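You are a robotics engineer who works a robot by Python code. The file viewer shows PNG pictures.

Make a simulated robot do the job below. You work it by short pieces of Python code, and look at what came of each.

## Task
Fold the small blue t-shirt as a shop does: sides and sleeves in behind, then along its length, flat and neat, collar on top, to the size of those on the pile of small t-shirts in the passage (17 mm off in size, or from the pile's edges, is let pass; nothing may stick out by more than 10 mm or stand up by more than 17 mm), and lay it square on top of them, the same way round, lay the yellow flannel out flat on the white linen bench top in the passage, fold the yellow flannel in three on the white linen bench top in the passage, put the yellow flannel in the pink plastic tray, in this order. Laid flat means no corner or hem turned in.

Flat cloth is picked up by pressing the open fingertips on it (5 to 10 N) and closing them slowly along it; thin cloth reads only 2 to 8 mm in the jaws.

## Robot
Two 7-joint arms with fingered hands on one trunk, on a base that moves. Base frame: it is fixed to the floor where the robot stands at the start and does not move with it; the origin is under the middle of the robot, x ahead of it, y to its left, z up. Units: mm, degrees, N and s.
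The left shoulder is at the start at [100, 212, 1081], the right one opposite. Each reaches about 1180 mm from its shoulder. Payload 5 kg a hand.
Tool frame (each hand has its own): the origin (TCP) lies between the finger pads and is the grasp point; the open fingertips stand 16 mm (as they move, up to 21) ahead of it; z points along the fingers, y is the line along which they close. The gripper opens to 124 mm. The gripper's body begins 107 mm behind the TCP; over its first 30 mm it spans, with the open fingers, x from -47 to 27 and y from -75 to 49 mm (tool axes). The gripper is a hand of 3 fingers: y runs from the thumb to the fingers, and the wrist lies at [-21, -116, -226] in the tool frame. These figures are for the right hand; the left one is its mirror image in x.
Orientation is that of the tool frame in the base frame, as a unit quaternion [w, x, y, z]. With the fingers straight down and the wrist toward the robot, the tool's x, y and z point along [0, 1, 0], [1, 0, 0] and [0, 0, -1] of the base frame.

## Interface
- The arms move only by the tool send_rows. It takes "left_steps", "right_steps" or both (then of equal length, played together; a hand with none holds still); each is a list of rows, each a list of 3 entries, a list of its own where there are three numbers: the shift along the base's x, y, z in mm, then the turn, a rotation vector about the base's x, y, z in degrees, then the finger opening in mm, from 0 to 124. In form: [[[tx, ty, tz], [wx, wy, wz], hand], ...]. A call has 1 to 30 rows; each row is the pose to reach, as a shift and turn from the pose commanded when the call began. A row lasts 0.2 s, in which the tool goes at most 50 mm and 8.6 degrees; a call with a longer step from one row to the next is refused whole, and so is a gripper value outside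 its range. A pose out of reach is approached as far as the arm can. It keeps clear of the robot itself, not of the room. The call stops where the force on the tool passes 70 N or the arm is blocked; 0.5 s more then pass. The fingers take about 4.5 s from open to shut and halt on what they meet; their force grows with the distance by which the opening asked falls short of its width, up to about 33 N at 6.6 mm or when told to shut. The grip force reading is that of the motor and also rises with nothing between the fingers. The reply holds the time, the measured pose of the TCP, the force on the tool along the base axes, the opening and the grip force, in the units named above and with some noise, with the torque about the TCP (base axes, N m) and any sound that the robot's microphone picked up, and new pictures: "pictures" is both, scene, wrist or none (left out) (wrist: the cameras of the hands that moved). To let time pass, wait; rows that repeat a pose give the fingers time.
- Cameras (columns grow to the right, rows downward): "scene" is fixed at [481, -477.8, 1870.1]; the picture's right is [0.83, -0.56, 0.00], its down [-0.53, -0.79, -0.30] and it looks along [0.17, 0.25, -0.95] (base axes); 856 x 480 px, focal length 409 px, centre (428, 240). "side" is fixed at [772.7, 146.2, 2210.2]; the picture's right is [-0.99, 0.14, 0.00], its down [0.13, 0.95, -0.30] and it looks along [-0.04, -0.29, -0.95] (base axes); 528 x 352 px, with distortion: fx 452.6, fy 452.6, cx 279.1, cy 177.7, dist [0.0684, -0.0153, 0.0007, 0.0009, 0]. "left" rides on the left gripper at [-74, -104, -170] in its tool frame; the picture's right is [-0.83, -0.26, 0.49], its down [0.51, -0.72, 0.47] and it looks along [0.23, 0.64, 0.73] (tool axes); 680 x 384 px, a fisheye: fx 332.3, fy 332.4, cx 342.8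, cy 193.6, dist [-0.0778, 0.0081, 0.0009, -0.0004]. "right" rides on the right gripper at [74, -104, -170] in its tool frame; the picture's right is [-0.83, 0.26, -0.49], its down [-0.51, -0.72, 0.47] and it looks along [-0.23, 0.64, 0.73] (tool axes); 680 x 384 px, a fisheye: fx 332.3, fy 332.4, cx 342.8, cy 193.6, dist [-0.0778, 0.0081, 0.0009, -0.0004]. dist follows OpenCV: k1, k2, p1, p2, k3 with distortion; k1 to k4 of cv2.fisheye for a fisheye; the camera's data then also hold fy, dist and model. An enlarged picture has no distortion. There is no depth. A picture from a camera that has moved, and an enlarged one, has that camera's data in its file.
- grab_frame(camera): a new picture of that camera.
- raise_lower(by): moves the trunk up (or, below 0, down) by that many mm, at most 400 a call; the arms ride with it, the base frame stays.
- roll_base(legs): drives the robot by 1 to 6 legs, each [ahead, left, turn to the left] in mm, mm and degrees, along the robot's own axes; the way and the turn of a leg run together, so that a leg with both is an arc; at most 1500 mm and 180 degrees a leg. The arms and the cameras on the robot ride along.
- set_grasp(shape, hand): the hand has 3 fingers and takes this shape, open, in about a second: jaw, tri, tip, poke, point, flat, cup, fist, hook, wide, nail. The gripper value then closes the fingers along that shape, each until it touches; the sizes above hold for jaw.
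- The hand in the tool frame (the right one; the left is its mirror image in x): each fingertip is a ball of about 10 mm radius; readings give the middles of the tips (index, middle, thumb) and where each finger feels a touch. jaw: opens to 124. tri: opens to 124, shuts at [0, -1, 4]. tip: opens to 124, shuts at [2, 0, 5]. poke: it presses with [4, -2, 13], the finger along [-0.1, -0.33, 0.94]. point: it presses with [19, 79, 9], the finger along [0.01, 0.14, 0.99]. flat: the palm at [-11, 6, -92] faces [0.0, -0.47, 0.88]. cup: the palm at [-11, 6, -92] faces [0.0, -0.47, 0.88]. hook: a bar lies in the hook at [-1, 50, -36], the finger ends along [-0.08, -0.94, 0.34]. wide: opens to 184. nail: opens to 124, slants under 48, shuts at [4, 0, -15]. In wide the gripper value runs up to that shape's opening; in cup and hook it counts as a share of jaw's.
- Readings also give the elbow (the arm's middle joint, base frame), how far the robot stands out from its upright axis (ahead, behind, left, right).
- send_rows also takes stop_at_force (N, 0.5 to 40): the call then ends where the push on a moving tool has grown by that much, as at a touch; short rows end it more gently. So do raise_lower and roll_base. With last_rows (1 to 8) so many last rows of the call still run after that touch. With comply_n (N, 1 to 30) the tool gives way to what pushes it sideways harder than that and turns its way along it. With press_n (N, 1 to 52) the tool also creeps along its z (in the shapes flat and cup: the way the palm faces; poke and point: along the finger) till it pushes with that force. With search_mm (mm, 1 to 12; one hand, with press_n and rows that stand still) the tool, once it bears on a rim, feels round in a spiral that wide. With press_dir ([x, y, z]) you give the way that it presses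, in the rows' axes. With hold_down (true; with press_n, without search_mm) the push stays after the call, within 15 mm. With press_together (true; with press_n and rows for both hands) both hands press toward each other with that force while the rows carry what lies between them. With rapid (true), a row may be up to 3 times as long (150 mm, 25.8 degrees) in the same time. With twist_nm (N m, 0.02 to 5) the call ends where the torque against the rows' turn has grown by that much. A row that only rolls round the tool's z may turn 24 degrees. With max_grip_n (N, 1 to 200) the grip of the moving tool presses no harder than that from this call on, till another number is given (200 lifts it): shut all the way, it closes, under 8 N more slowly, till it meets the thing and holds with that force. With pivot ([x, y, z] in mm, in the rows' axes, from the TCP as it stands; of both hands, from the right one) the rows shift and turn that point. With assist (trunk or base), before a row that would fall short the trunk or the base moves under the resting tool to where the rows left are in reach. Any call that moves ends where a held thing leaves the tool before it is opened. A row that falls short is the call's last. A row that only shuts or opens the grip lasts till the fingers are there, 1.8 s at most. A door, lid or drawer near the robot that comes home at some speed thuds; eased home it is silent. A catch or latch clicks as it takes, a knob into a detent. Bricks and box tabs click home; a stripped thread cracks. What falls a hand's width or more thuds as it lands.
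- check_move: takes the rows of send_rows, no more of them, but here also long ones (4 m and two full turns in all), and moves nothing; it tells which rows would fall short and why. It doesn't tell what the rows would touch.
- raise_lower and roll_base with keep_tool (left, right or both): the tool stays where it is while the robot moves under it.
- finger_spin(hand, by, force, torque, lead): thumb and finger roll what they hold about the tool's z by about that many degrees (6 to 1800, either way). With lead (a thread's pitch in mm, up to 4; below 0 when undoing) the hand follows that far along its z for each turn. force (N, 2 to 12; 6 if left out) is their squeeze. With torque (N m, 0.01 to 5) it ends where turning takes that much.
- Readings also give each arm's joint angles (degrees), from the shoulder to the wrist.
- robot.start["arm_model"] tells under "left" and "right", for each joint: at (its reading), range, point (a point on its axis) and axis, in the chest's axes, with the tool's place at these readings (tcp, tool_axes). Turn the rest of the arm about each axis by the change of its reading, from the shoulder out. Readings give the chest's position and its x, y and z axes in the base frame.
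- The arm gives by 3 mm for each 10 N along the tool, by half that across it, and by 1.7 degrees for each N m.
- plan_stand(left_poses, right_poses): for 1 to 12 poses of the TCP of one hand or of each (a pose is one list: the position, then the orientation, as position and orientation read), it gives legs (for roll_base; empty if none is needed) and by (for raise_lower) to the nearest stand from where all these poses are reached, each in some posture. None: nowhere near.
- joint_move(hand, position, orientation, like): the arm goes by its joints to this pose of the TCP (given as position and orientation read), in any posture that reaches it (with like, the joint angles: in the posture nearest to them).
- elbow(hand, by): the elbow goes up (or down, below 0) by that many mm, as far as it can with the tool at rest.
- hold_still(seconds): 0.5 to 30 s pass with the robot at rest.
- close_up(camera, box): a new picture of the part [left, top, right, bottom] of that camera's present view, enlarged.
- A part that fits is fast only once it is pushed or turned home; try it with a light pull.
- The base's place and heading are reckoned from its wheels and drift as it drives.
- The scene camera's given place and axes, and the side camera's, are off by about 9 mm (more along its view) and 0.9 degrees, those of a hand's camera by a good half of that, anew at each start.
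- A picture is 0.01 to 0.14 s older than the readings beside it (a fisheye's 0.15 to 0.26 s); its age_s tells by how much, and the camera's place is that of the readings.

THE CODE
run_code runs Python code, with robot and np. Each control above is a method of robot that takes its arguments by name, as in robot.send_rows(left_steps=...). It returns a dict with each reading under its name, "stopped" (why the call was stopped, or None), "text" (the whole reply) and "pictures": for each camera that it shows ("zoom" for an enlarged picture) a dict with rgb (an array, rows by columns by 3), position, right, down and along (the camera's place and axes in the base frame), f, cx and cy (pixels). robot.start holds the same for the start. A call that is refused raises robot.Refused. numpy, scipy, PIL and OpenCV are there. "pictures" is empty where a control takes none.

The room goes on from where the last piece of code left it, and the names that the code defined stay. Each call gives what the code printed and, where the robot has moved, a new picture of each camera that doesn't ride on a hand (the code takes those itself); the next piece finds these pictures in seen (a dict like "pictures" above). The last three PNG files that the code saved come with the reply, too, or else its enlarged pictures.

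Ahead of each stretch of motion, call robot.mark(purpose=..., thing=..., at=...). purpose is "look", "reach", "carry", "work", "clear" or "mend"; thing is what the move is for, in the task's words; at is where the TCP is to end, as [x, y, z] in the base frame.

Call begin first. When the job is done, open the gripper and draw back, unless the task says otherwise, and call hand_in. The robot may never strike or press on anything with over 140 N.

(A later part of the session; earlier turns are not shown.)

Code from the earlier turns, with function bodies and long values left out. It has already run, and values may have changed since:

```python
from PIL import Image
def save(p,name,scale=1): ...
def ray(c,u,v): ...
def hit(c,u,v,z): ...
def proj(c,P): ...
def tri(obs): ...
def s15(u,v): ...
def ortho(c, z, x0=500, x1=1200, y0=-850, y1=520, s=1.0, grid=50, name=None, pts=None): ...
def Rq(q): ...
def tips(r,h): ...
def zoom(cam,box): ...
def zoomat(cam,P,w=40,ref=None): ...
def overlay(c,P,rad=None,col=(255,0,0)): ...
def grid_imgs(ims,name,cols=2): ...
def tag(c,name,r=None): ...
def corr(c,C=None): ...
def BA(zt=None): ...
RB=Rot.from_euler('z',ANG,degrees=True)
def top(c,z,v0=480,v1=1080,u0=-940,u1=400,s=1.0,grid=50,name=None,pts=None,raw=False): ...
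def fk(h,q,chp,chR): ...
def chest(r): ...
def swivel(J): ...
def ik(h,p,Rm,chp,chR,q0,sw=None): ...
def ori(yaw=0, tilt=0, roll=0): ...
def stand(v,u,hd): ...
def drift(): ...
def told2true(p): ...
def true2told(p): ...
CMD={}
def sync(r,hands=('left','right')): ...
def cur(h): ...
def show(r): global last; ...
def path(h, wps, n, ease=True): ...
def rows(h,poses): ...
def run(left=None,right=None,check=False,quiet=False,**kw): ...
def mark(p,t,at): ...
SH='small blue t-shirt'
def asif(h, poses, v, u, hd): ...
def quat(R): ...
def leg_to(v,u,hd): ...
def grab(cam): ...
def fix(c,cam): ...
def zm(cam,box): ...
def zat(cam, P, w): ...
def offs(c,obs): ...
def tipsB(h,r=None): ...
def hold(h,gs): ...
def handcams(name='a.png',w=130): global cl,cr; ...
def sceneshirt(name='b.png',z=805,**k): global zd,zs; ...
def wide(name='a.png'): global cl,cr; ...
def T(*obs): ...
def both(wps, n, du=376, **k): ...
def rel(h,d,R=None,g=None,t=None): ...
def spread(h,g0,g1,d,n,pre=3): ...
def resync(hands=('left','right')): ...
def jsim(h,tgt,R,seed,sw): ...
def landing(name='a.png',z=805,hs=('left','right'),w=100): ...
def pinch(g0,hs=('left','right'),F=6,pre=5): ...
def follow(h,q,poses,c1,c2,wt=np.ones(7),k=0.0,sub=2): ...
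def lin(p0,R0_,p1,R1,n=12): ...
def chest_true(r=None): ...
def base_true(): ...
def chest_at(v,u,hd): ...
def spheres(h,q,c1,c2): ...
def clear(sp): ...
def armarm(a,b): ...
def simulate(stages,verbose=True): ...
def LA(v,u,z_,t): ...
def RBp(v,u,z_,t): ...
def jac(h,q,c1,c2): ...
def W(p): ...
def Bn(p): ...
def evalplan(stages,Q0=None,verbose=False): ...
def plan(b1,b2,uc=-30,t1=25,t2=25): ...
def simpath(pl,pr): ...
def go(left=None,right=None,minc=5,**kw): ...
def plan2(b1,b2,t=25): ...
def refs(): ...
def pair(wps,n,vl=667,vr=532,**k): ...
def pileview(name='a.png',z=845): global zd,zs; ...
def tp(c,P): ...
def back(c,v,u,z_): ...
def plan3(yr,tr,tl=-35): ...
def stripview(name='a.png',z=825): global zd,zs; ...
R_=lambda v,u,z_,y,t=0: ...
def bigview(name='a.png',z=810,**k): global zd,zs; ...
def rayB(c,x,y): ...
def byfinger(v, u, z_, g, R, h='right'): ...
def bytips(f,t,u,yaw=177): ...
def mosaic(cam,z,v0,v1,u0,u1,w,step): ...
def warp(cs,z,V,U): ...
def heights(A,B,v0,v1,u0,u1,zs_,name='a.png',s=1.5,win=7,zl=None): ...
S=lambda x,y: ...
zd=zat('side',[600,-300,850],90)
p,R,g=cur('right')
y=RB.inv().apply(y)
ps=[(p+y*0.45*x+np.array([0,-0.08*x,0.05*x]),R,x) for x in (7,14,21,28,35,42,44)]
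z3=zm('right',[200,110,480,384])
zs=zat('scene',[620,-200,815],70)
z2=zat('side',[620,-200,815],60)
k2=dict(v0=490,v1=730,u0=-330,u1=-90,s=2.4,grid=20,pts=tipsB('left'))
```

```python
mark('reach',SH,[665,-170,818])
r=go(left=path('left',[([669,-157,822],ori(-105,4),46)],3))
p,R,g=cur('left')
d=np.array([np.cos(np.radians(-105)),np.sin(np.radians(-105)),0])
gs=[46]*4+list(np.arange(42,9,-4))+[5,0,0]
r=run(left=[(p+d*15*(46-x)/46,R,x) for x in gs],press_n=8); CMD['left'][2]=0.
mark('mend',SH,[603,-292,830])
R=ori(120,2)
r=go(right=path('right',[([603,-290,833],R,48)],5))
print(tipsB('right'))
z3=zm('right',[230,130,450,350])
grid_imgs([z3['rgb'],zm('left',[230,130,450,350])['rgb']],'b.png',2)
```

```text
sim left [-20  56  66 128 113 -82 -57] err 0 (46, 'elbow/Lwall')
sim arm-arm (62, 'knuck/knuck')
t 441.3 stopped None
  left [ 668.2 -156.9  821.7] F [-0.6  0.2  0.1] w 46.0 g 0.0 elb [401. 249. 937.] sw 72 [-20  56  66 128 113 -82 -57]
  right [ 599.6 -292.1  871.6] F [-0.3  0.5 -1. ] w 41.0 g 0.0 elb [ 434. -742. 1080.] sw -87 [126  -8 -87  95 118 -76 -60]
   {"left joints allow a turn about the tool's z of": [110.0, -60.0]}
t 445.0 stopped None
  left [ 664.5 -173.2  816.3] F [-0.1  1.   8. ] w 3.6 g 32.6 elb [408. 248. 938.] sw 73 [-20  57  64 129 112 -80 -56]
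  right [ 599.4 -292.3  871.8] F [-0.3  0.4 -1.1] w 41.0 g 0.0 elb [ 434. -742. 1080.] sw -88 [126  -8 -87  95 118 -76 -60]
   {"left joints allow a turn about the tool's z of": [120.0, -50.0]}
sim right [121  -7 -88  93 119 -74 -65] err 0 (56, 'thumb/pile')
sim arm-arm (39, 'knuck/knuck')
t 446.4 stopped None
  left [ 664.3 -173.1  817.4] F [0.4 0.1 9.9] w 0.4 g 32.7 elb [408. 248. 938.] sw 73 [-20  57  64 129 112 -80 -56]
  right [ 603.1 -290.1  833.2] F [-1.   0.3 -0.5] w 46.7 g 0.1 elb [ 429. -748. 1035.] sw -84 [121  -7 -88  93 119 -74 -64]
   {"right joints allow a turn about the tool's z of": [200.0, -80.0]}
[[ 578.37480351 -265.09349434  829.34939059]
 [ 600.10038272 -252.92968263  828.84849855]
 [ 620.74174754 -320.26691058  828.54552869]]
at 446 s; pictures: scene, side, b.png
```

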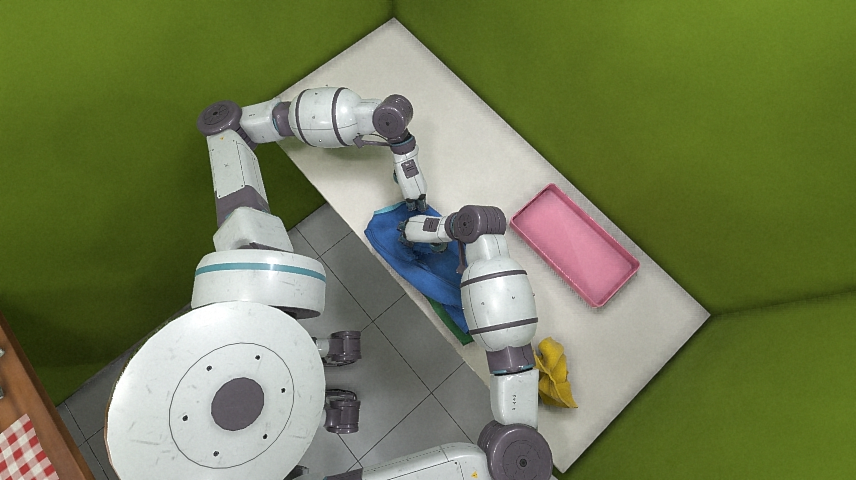

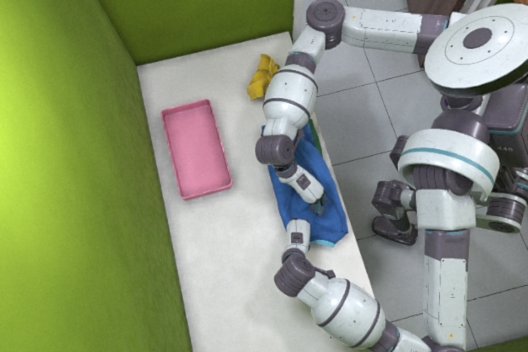

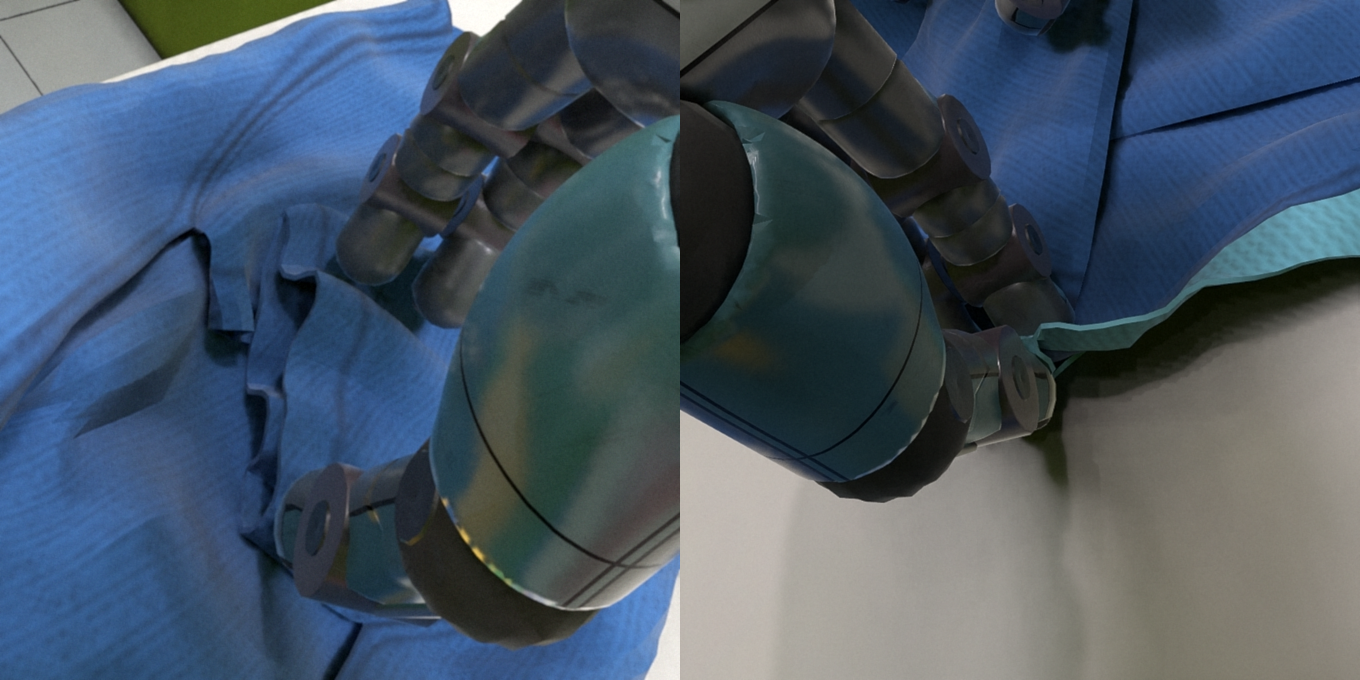

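```python
p,R,g=cur('right');d=np.array([np.cos(np.radians(120)),np.sin(np.radians(120)),0])
p=p+np.array([0,0,-3.])
gs=[48,48,42,36,30,24,18,12,6,0,0]
r=go(right=[(p+d*12*(48-x)/48,R,x) for x in gs])
r=go(right=path('right',[([585,-278,840],None,0),([562,-276,838],None,0)],6))
stripview('a.png',825)
grid_imgs([zm('right',[130,60,480,384])['rgb'],zm('left',[230,10,560,340])['rgb']],'b.png',2)
```

```text
sim right [120  -7 -88  93 119 -74 -64] err 0 (53, 'thumb/pile')
sim arm-arm (35, 'knuck/knuck')
t 449.1 stopped None
  left [ 664.3 -173.1  817.4] F [ 0.3 -0.  10.1] w 0.4 g 33.5 elb [408. 248. 938.] sw 73 [-20  57  64 129 112 -80 -56]
  right [ 597.3 -279.1  830.1] F [-0.4 -0.  -0.8] w 6.1 g 32.9 elb [ 432. -743. 1036.] sw -85 [121  -7 -89  94 119 -73 -63]
   {"right joints allow a turn about the tool's z of": [190.0, -70.0]}
sim right [121  -5 -88 100 118 -71 -60] err 0 (60, 'thumb/pile')
sim arm-arm (37, 'knuck/knuck')
t 450.9 stopped None
  left [ 664.  -173.3  817.5] F [-0.9 -1.1 10.7] w 0.4 g 32.6 elb [408. 248. 938.] sw 73 [-20  57  64 129 112 -80 -56]
  right [ 562.2 -276.4  837.8] F [ 1.6  1.9 -1.6] w 0.0 g 32.8 elb [ 424. -757. 1040.] sw -85 [121  -5 -88 100 118 -71 -59]
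   {"right joints allow a turn about the tool's z of": [190.0, -80.0]}
at 451 s; pictures: scene, side, a.png, b.png
```

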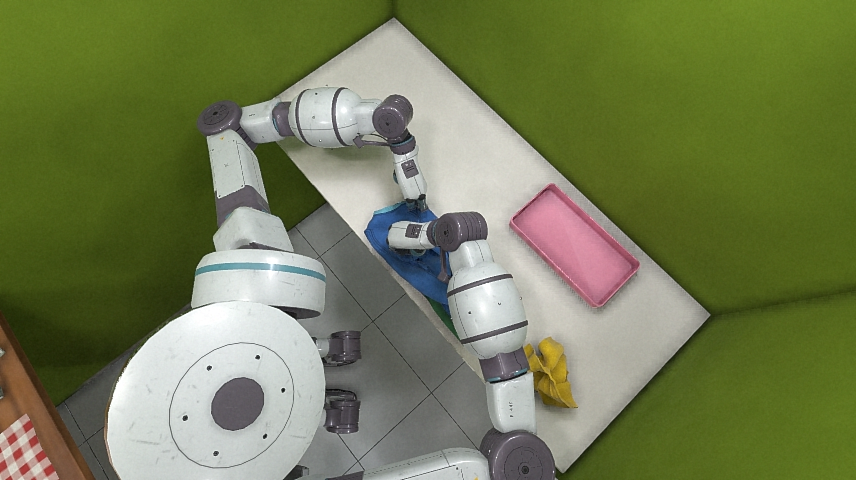

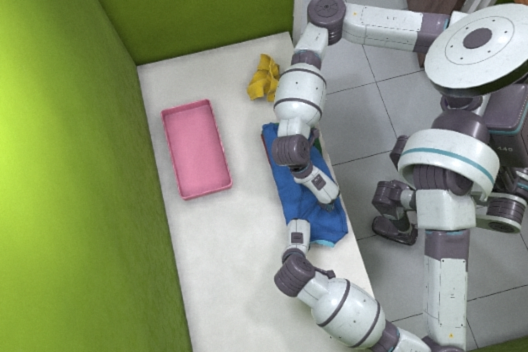

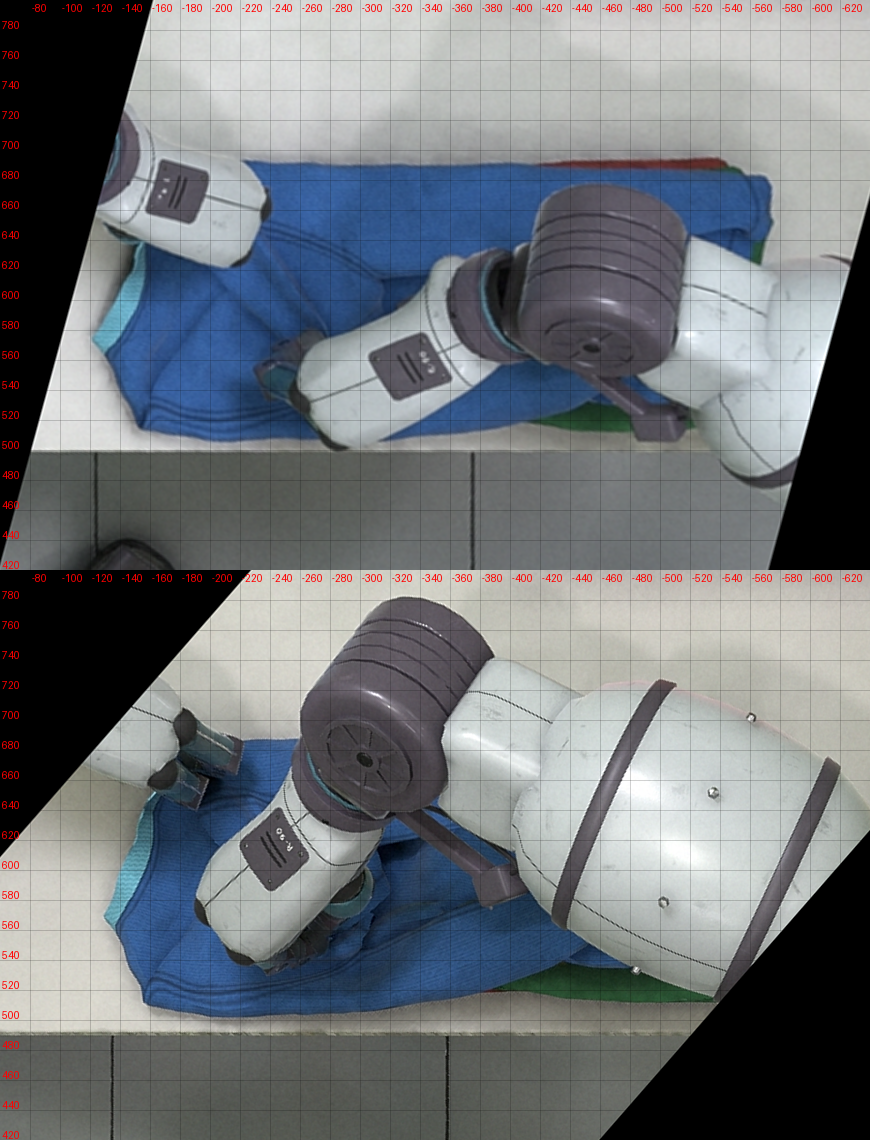

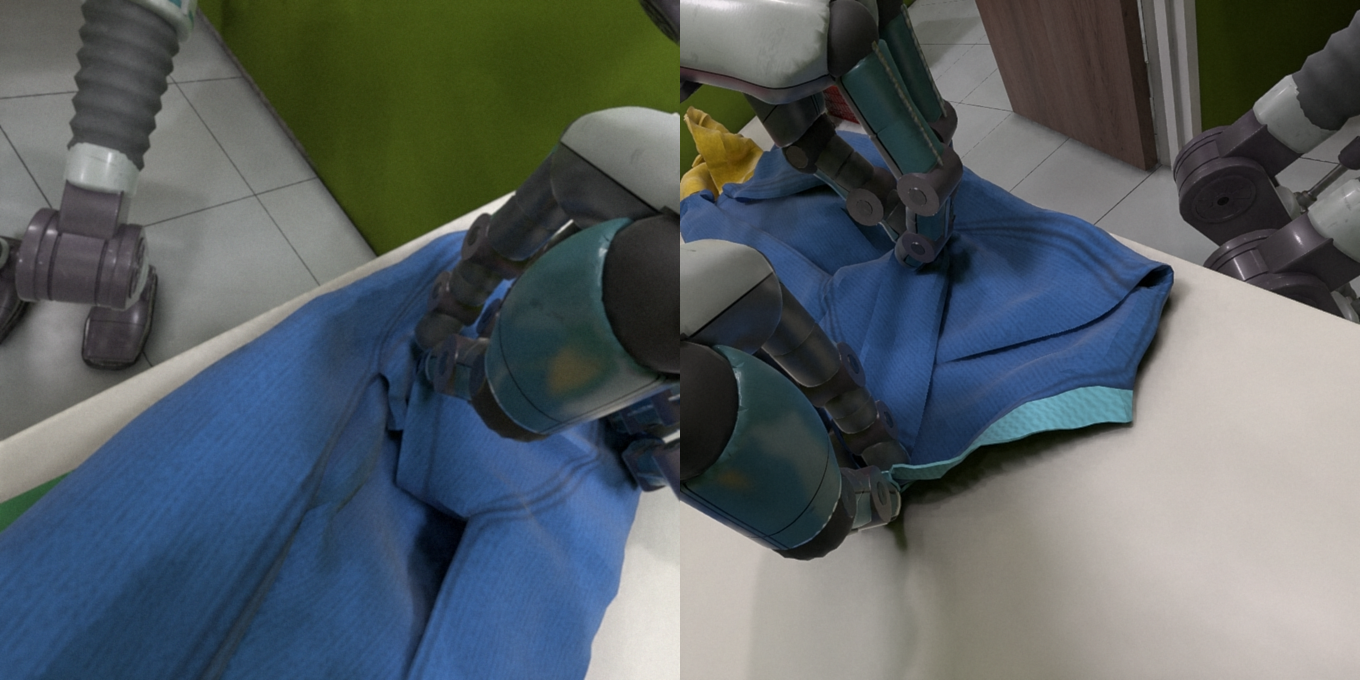

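```python
p,R,g=cur('right');d=np.array([np.cos(np.radians(120)),np.sin(np.radians(120)),0])
gs=[0,7,14,21,28,35,42,44]
r=go(right=[(p+d*16*x/44+np.array([0,0,-6 if x<30 else -3]),R,x) for x in gs])
r=go(right=path('right',[([548,-258,872],None,44),([505,-235,885],ori(130,-4),44)],7))
print(tipsB('right'))
stripview('a.png',820)
grid_imgs([zm('right',[200,60,550,384])['rgb'],zm('left',[230,10,560,340])['rgb']],'b.png',2)
```

```text
sim right [121  -6 -89 100 118 -70 -58] err 0 (58, 'thumb/pile')
sim arm-arm (58, 'knuck/knuck')
t 453.3 stopped None
  left [ 664.1 -173.3  817.4] F [-0.1 -0.1 10. ] w 0.4 g 33.0 elb [408. 248. 938.] sw 73 [-20  57  64 129 112 -80 -56]
  right [ 553.9 -262.6  834.8] F [-1.   0.  -0.7] w 42.6 g 0.0 elb [ 428. -750. 1041.] sw -85 [121  -6 -89 100 118 -70 -58]
   {"right joints allow a turn about the tool's z of": [180.0, -70.0]}
sim right [127 -11 -86 105 119 -74 -57] err 0 (77, 'thumb/pile')
sim arm-arm (60, 'knuck/knuck')
t 455.2 stopped None
  left [ 664.1 -173.3  817.4] F [-0.3 -0.1 10. ] w 0.4 g 33.2 elb [408. 248. 937.] sw 73 [-20  57  64 129 112 -80 -56]
  right [ 504.1 -235.2  885.2] F [-0.5  0.5 -0.9] w 42.8 g 0.1 elb [ 446. -718. 1090.] sw -88 [127 -11 -86 105 119 -74 -56]
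   {"right joints allow a turn about the tool's z of": [60.0, -50.0]}
[[ 477.52791969 -216.33217082  878.32227668]
 [ 496.34211275 -201.5808561   877.82744988]
 [ 525.46029591 -260.42769899  882.97434137]]
at 455 s; pictures: scene, side, a.png, b.png
```

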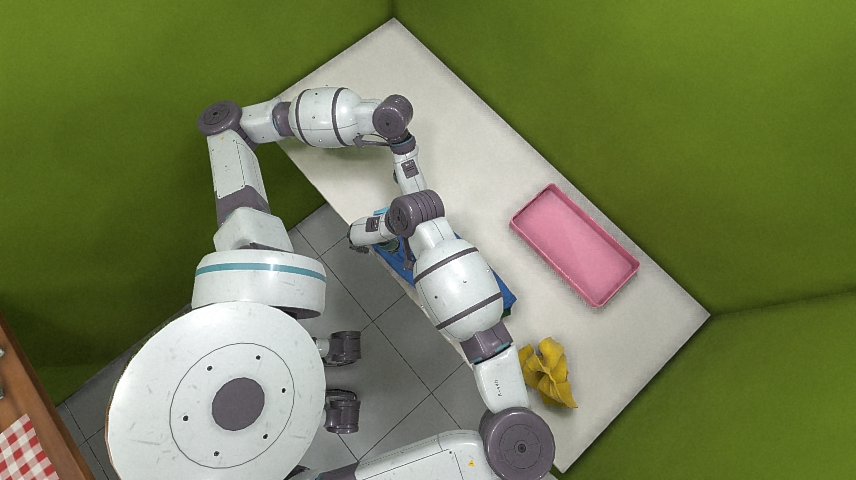

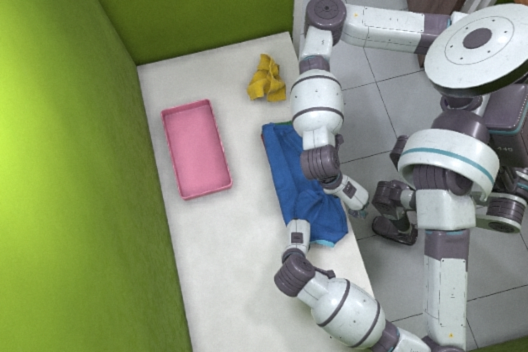

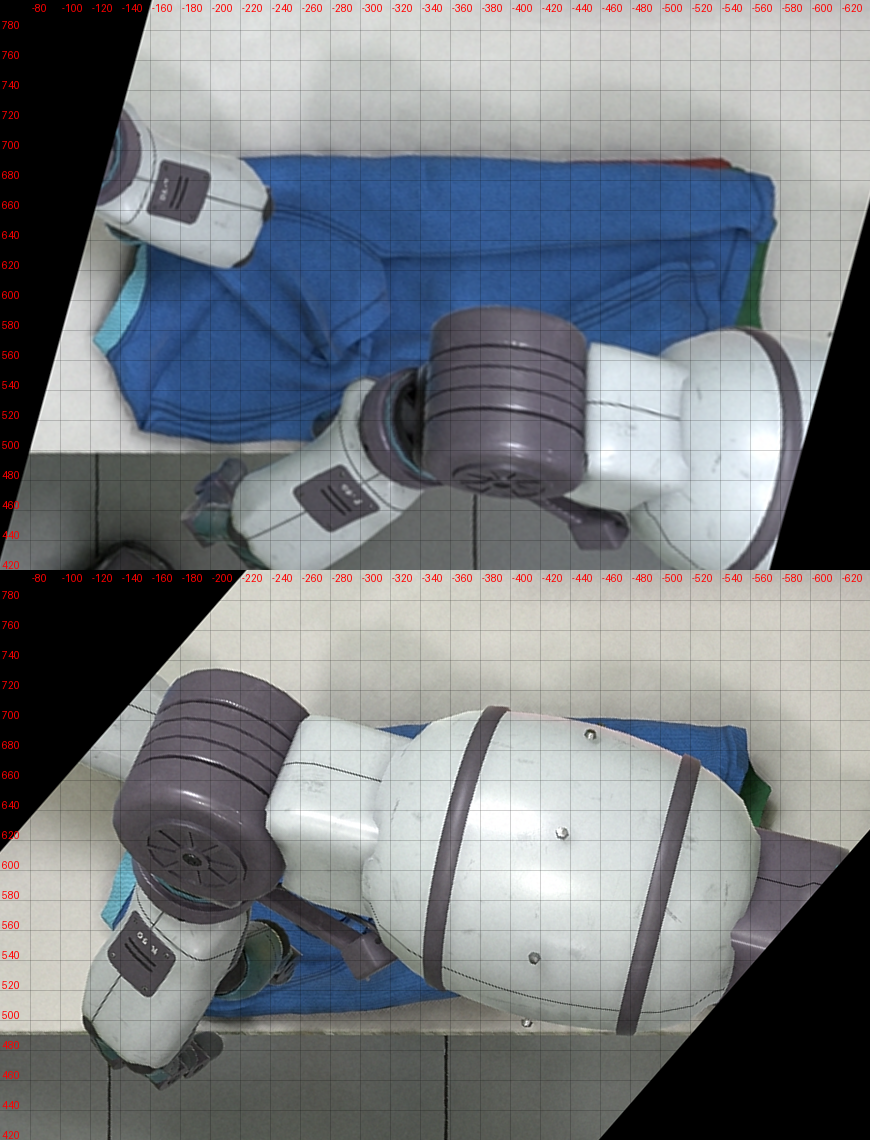

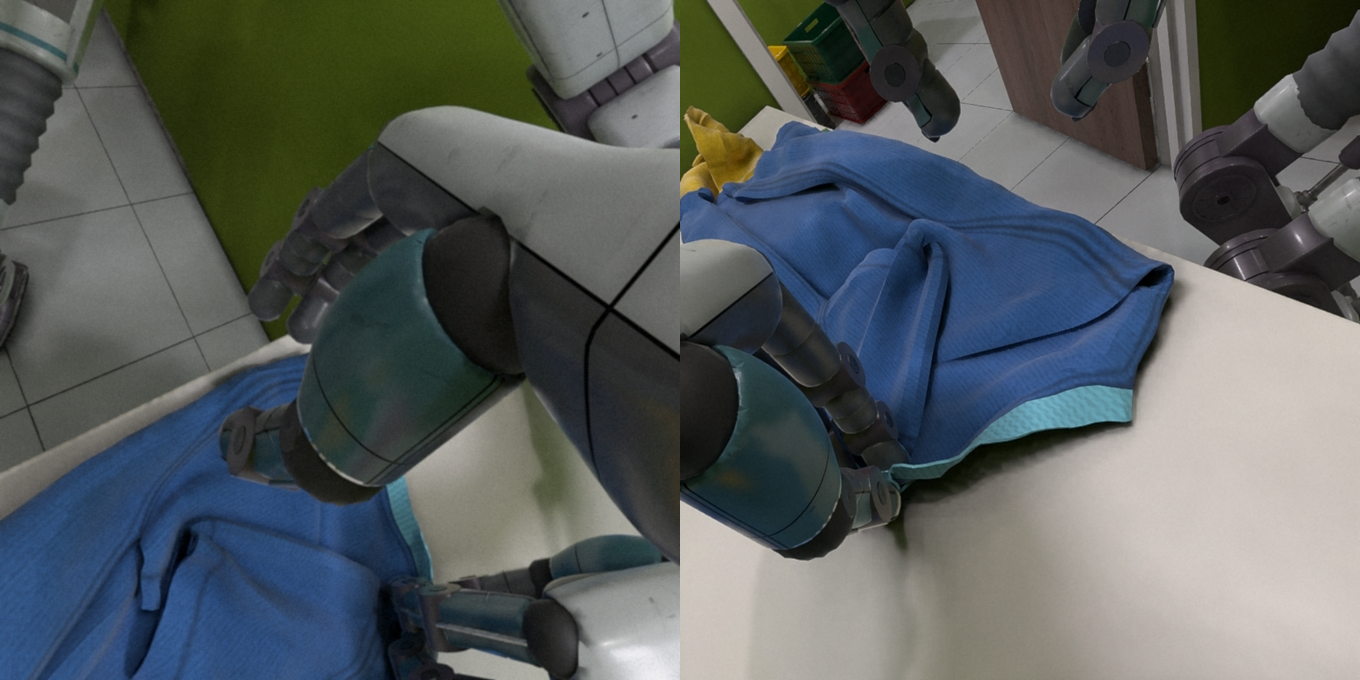

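```python
z4=zm('left',[330,90,490,230]);z2=zat('side',[560,-220,820],40)
k2=dict(v0=490,v1=640,u0=-300,u1=-130,s=3,grid=10)
grid_imgs([top(z2,820,**k2)]+[top(z4,zz,**k2) for zz in (812,820,828)],'a.png',2)
Image.fromarray(z4['rgb']).save('b.png')
```

```text
at 455 s; pictures: a.png, b.png
```

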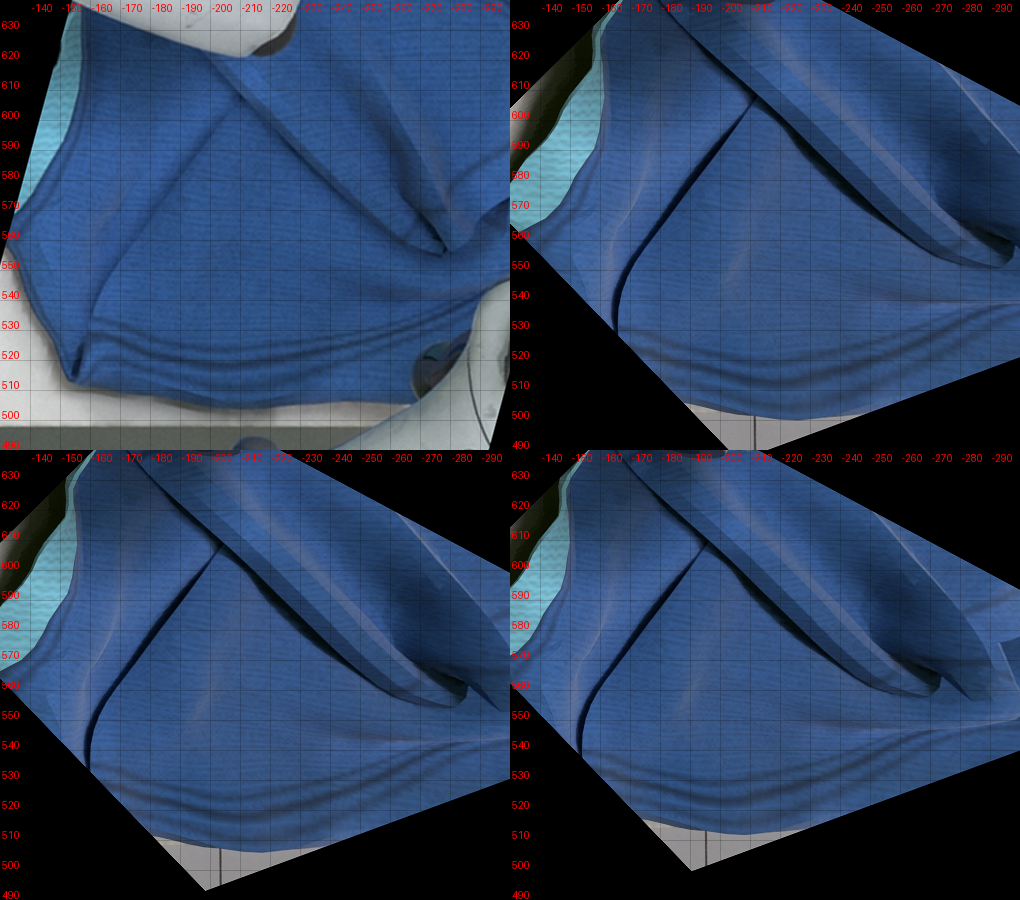

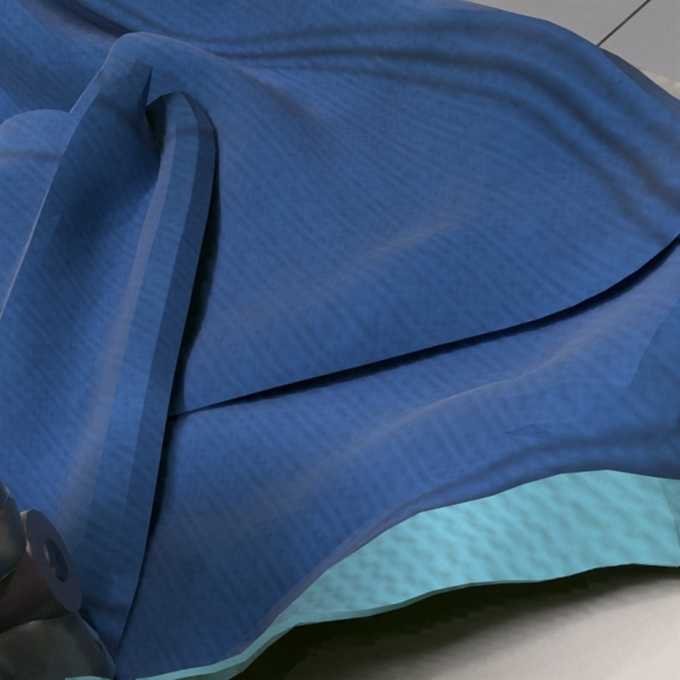

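```python
mark('mend',SH,[566,-208,821])
R=ori(120,0)
r=go(right=path('right',[([530,-215,850],R,12),([536,-212,821],R,10)],9))
r=go(right=path('right',[([566,-208,820.5],R,10)],7))
print(tipsB('right'))
z4=zm('left',[310,70,510,250]);z2=zat('side',[560,-220,820],50);zs=zat('scene',[560,-220,820],60)
k2=dict(v0=480,v1=720,u0=-330,u1=-110,s=2,grid=20)
grid_imgs([top(z2,818,**k2),top(z4,818,**k2),top(zs,815,**k2)],'a.png',3)
Image.fromarray(z4['rgb']).save('b.png')
```

```text
sim right [122 -11 -91 101 115 -66 -53] err 0 (77, 'knuck/bench')
sim arm-arm (41, 'knuck/palm')
t 457.5 stopped None
  left [ 664.1 -173.2  817.4] F [ 0.  -0.4 10.6] w 0.4 g 33.6 elb [408. 248. 937.] sw 73 [-20  57  64 129 112 -80 -56]
  right [ 536.8 -211.6  820.8] F [-0.4  0.1 -0.5] w 10.8 g 14.8 elb [ 448. -711. 1047.] sw -87 [122 -12 -91 101 115 -66 -53]
   {"right joints allow a turn about the tool's z of": [100.0, -50.0]}
sim right [122 -13 -91  96 116 -68 -56] err 0 (76, 'knuck/bench')
sim arm-arm (14, 'knuck/palm')
t 459.2 stopped None
  left [ 664.1 -173.2  817.4] F [-0.2 -0.5 10.8] w 0.4 g 32.9 elb [408. 248. 937.] sw 73 [-20  57  64 129 112 -80 -56]
  right [ 566.  -208.2  820.5] F [-0.5  0.1 -0.6] w 5.3 g 0.6 elb [ 454. -698. 1041.] sw -86 [122 -13 -91  96 115 -69 -56]
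   {"right joints allow a turn about the tool's z of": [140.0, -40.0]}
[[ 552.99227393 -203.6309168   815.99565895]
 [ 573.84376344 -190.33291061  816.51374805]
 [ 573.53451123 -221.02344699  818.44645074]]
at 459 s; pictures: scene, side, a.png, b.png
```

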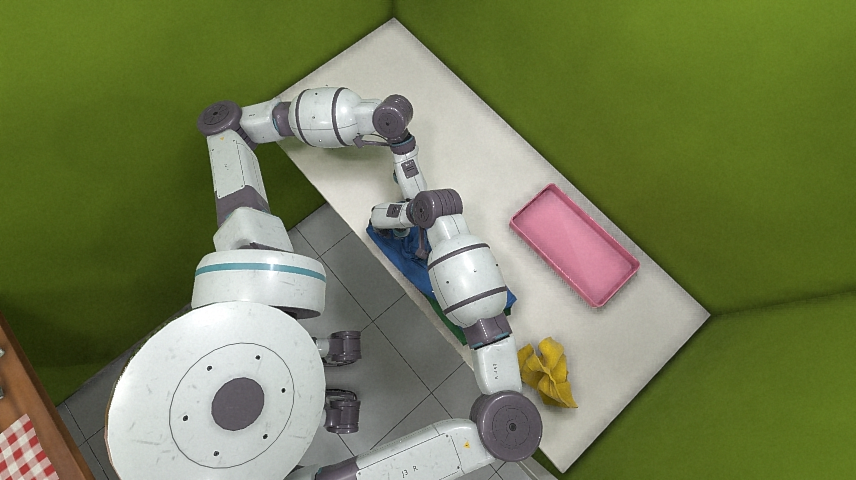

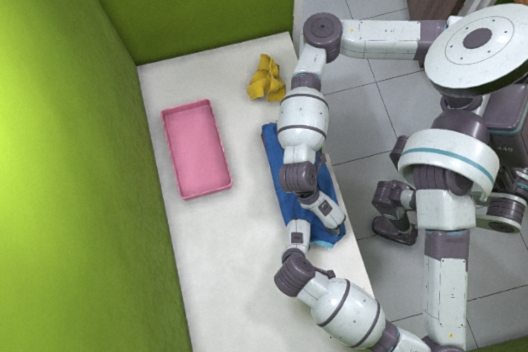

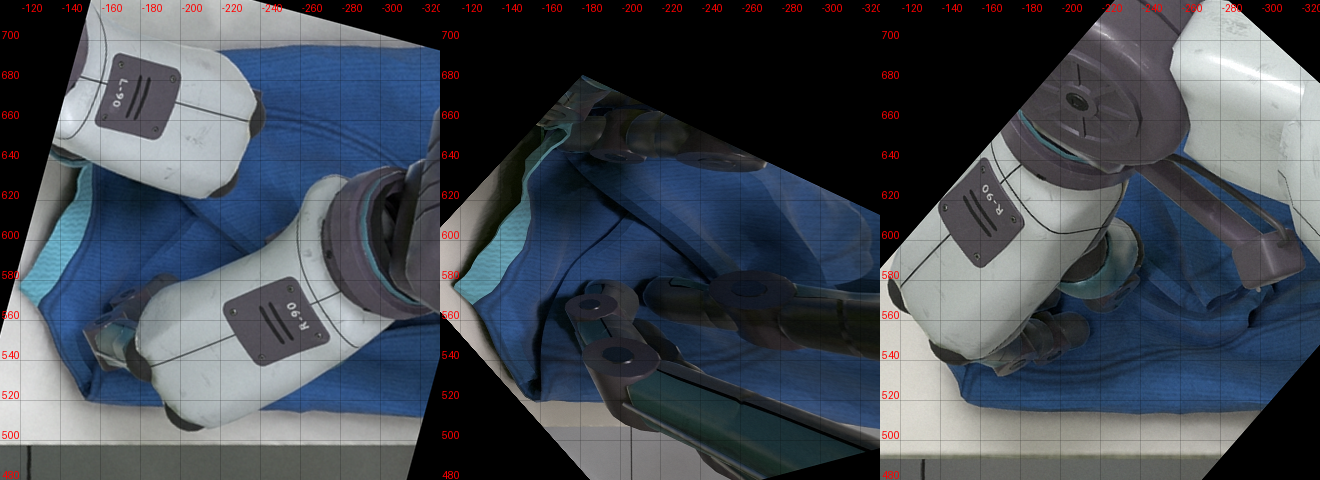

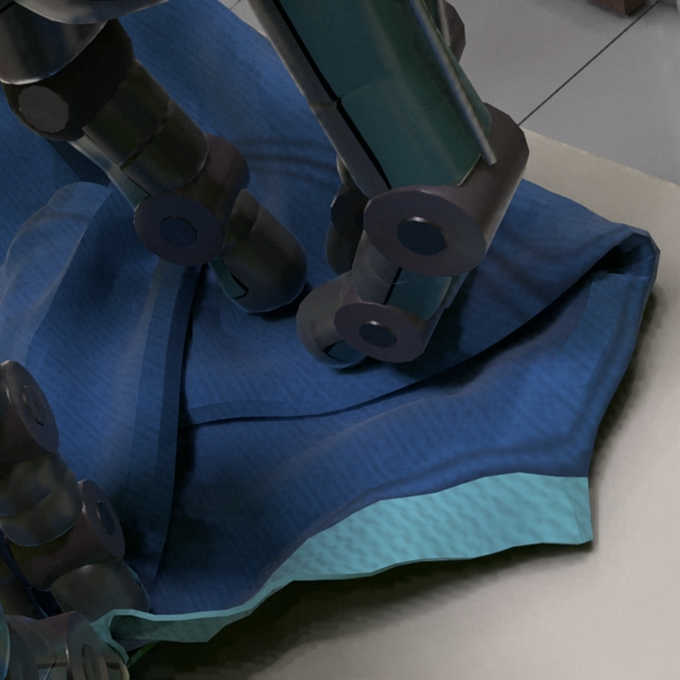

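```python
mark('reach',SH,[538,-162,832])
r=go(right=path('right',[([565,-207,842],None,14),([545,-175,850],ori(108,-4),40),([537,-162,832],ori(105,-4),46)],10))
print(tipsB('right'))
landing('a.png',812,hs=('right',),w=80)
stripview('b.png',820)
```

```text
sim right [128 -16 -93 103 107 -57 -32] err 0 (85, 'knuck/bench')
sim arm-arm (18, 'knuck/palm')
t 461.8 stopped None
  left [ 664.1 -173.2  817.5] F [-0.  -0.2  9.8] w 0.4 g 32.5 elb [408. 248. 937.] sw 73 [-20  57  64 129 112 -80 -56]
  right [ 537.1 -162.5  832.2] F [-0.7  0.5 -1.2] w 44.5 g 0.0 elb [ 463. -679. 1087.] sw -93 [128 -16 -92 103 107 -58 -31]
   {"right joints allow a turn about the tool's z of": [90.0, -30.0]}
[[ 520.62156823 -134.02714733  824.44286988]
 [ 543.98424078 -126.92694738  825.54409286]
 [ 545.5198953  -194.40979171  831.74147023]]
at 462 s; pictures: scene, side, a.png, b.png
```

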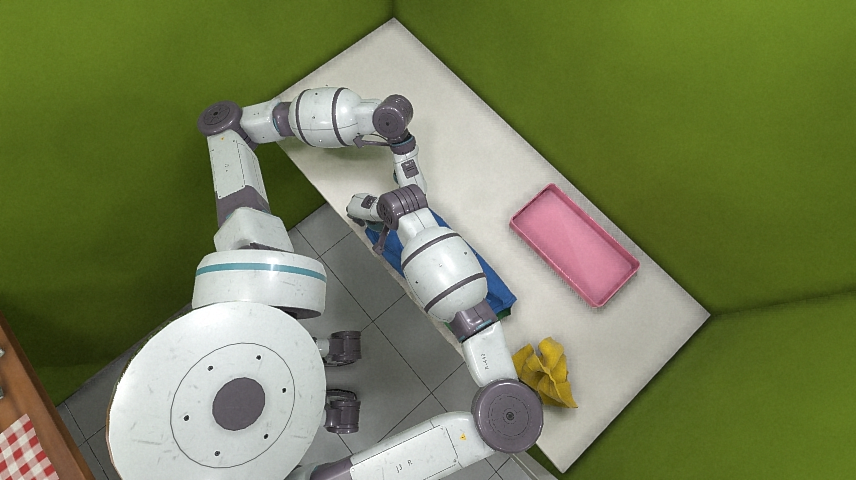

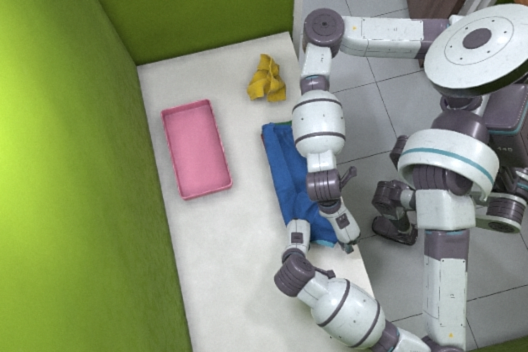

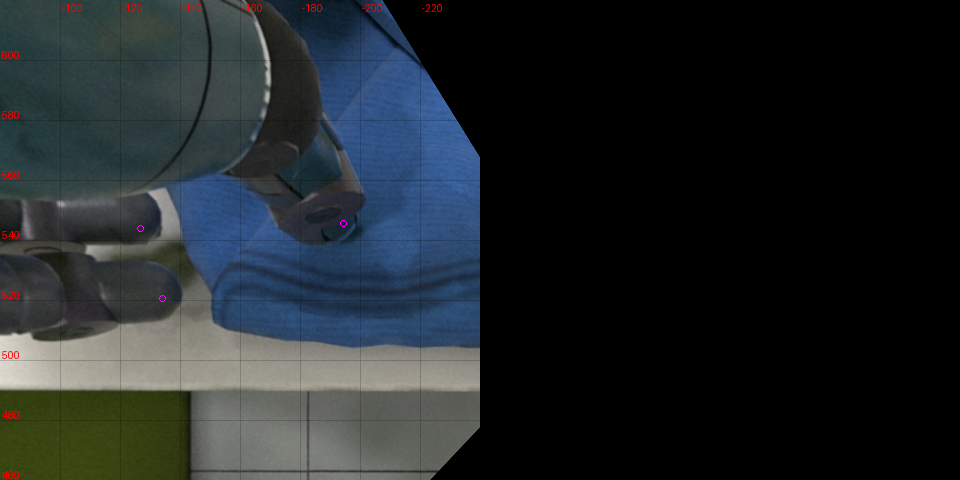

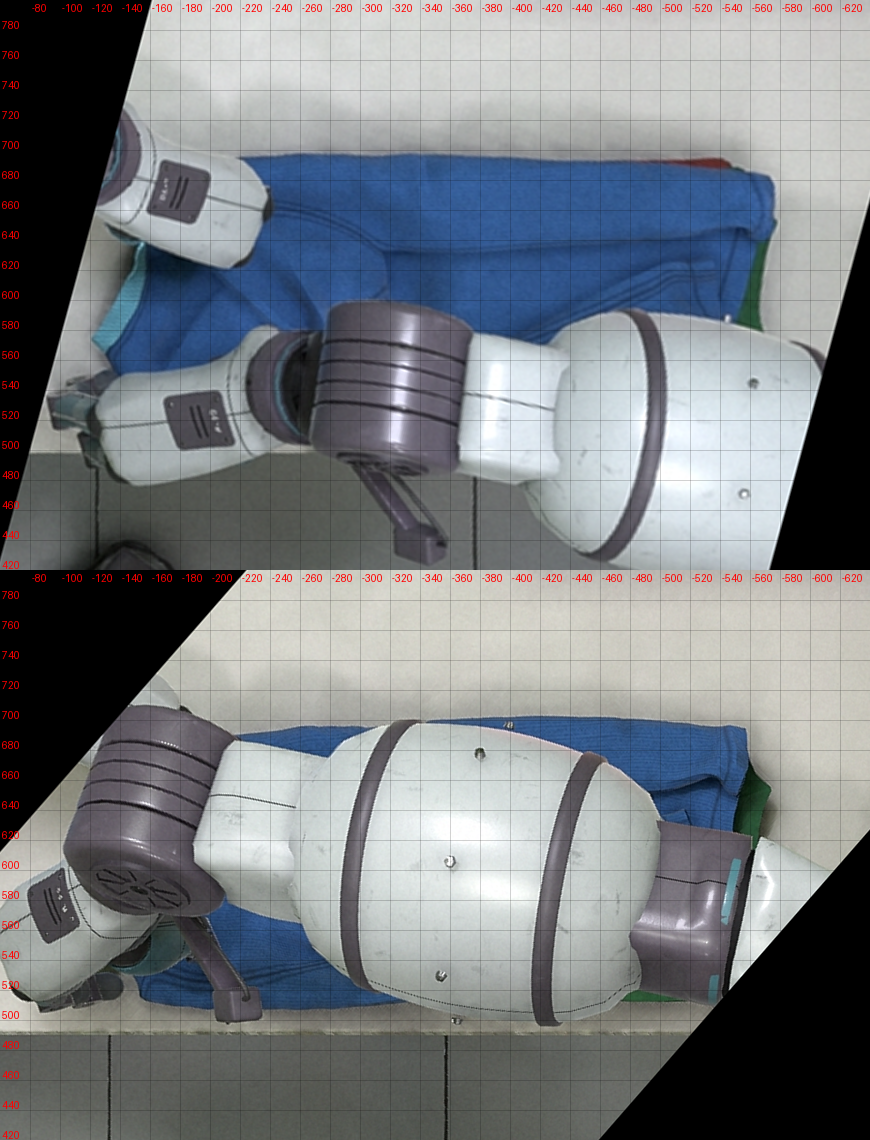

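```python
R=ori(105,1)
r=go(right=path('right',[([521,-161,832],R,46),([520,-161,819.5],R,46),([541,-160,819.5],R,46)],9))
p,R,g=cur('right')
d=-np.array([np.cos(np.radians(105)),np.sin(np.radians(105)),0])
gs=[46]*4+list(np.arange(42,9,-4))+[5,0,0]
r=run(right=[(p+d*15*(46-x)/46,R,x) for x in gs],press_n=8); CMD['right'][2]=0.
print(tipsB('right'))
landing('a.png',812,hs=('right',),w=80)
stripview('b.png',820)
Image.fromarray(zm('left',[280,40,540,300])['rgb']).save('c.png')
```

```text
sim right [123 -14 -93 102 107 -56 -35] err 0 (76, 'knuck/bench')
sim arm-arm (31, 'knuck/palm')
t 464.1 stopped None
  left [ 664.1 -173.3  817.5] F [ 0.3 -0.2 10.1] w 0.4 g 33.4 elb [408. 248. 937.] sw 73 [-20  57  64 129 112 -80 -56]
  right [ 541.2 -159.3  820. ] F [-0.8  0.3 -0.8] w 46.5 g 0.0 elb [ 457. -690. 1051.] sw -88 [123 -14 -92 102 107 -57 -34]
   {"right joints allow a turn about the tool's z of": [100.0, -40.0]}
t 467.8 stopped None
  left [ 664.  -173.2  817.5] F [ 0.8 -0.1  9.4] w 0.4 g 33.6 elb [408. 248. 937.] sw 73 [-20  57  64 129 112 -80 -56]
  right [ 545.  -173.   814.1] F [ 1.   2.4 10. ] w 5.5 g 33.0 elb [ 452. -703. 1042.] sw -88 [122 -13 -92 102 107 -57 -36]
   {'right_touch': [[9.3, 12.9, 15.5], None, None], "right joints allow a turn about the tool's z of": [110.0, -40.0]}
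[[ 529.34211696 -166.0774307   808.60839857]
 [ 558.61470887 -160.17203721  811.19329514]
 [ 545.41124385 -178.45150477  814.08977174]]
at 468 s; pictures: scene, side, a.png, b.png, c.png
```

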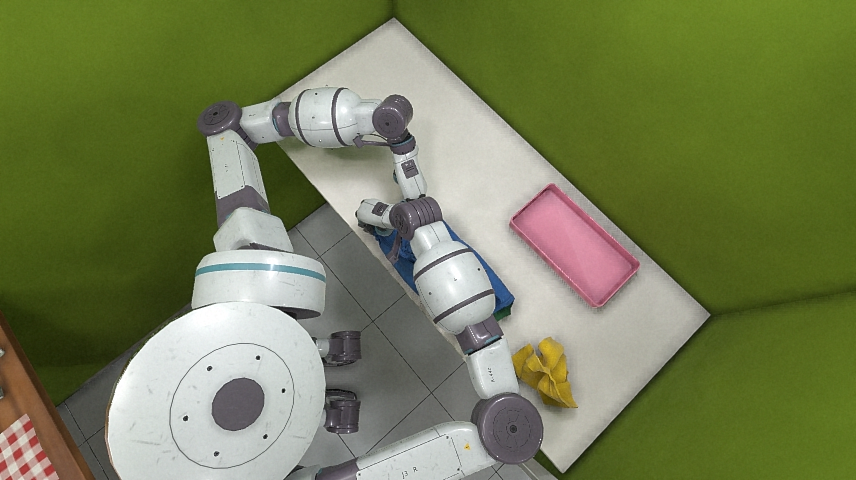

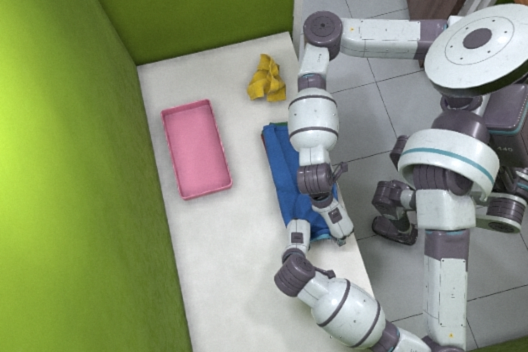

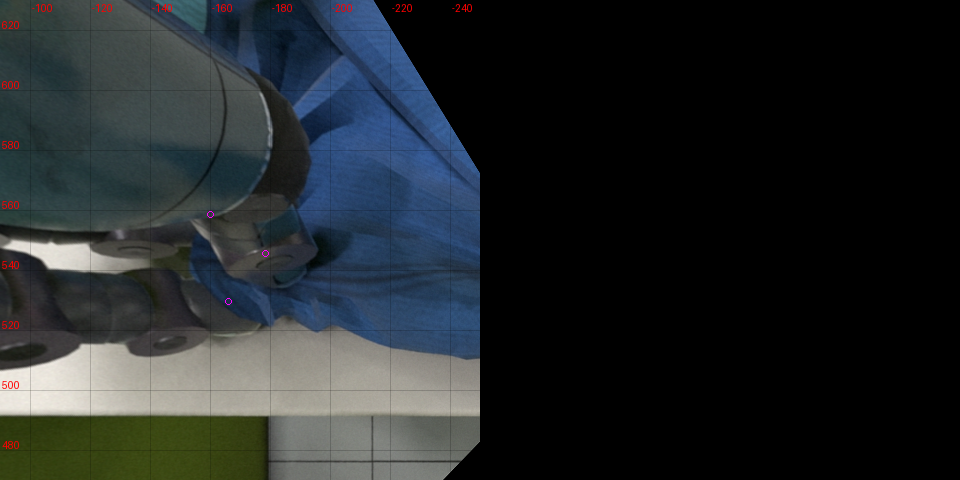

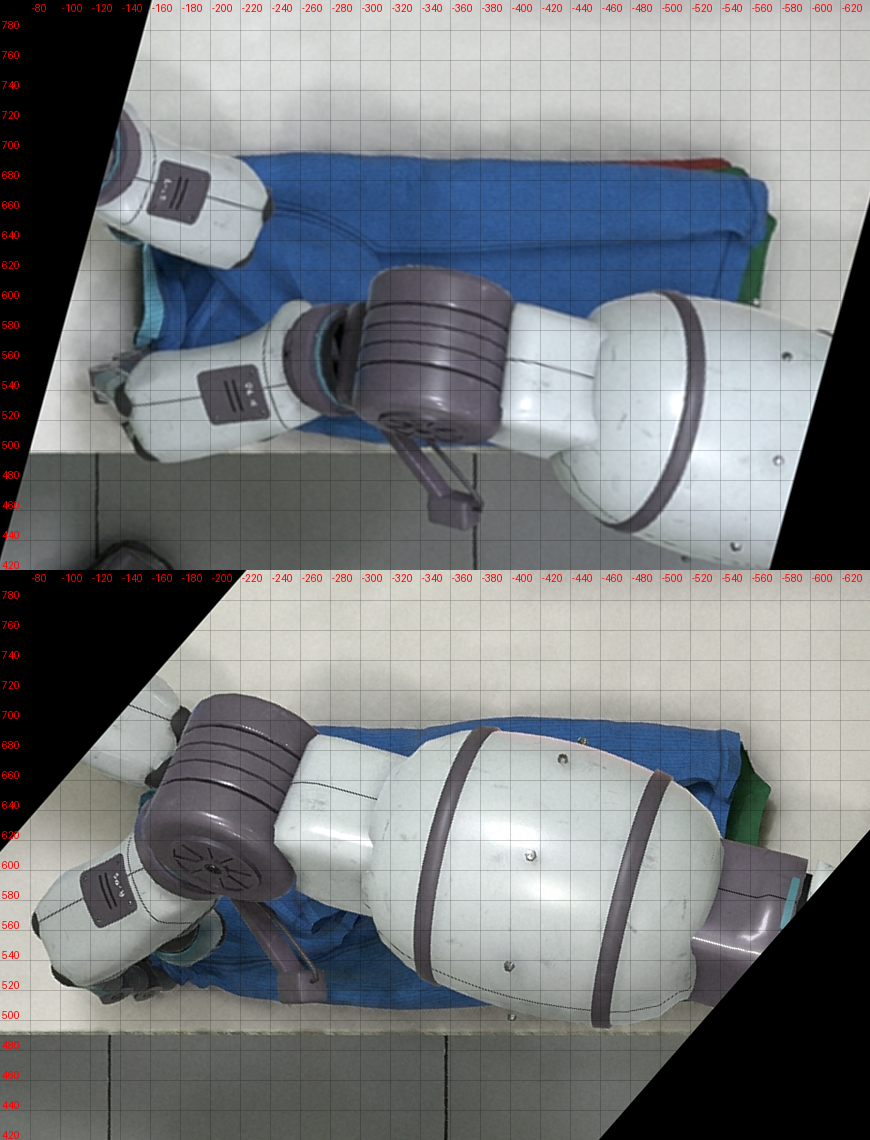

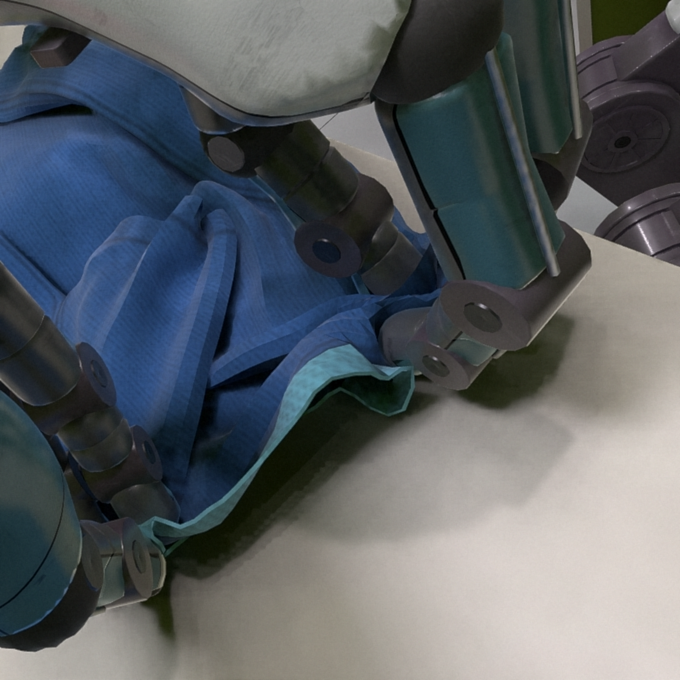

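```python
mark('work',SH,[600,-515,900])
pl=path('left',[([665,-186,862],ori(-100,5),0),([667,-250,930],ori(-92,5),0),([668,-390,965],ori(-90,-4),0),([667,-515,908],ori(-90,-15),0)],19)
pr=path('right',[([542,-186,858],ori(100,-5),0),([540,-252,926],ori(92,-7),0),([539,-388,960],ori(88,-6),0),([538,-510,904],ori(85,-3),0)],19)
r=go(left=pl,right=pr)
cl=grab('left');cr=grab('right')
pileview('a.png',858)
grid_imgs([cl['rgb'],cr['rgb']],'b.png',1)
grid_imgs([zd['rgb'],zs['rgb']],'c.png',1)
```

```text
sim left [-25 117  67 124  99 -63   9] err 0 (48, 'elbow/Lwall')
sim right [127  25 -84 116 113 -68 -37] err 0 (35, 'barrel/Rwall')
sim arm-arm (29, 'knuck/palm')
t 472.3 stopped None
  left [ 667.2 -513.2  905.2] F [-0.2  1.1  0.5] w 0.2 g 33.0 elb [ 716.  -21. 1189.] sw 100 [-25 117  66 125  98 -63   9]
  right [ 538.7 -510.4  899.3] F [-0.3  0.9 -0.6] w 2.5 g 32.8 elb [ 247. -935. 1098.] sw -88 [128  25 -86 116 113 -67 -38]
   {"left joints allow a turn about the tool's z of": [150.0, -50.0], "right joints allow a turn about the tool's z of": [180.0, -60.0]}
at 472 s; pictures: scene, side, a.png, b.png, c.png
```

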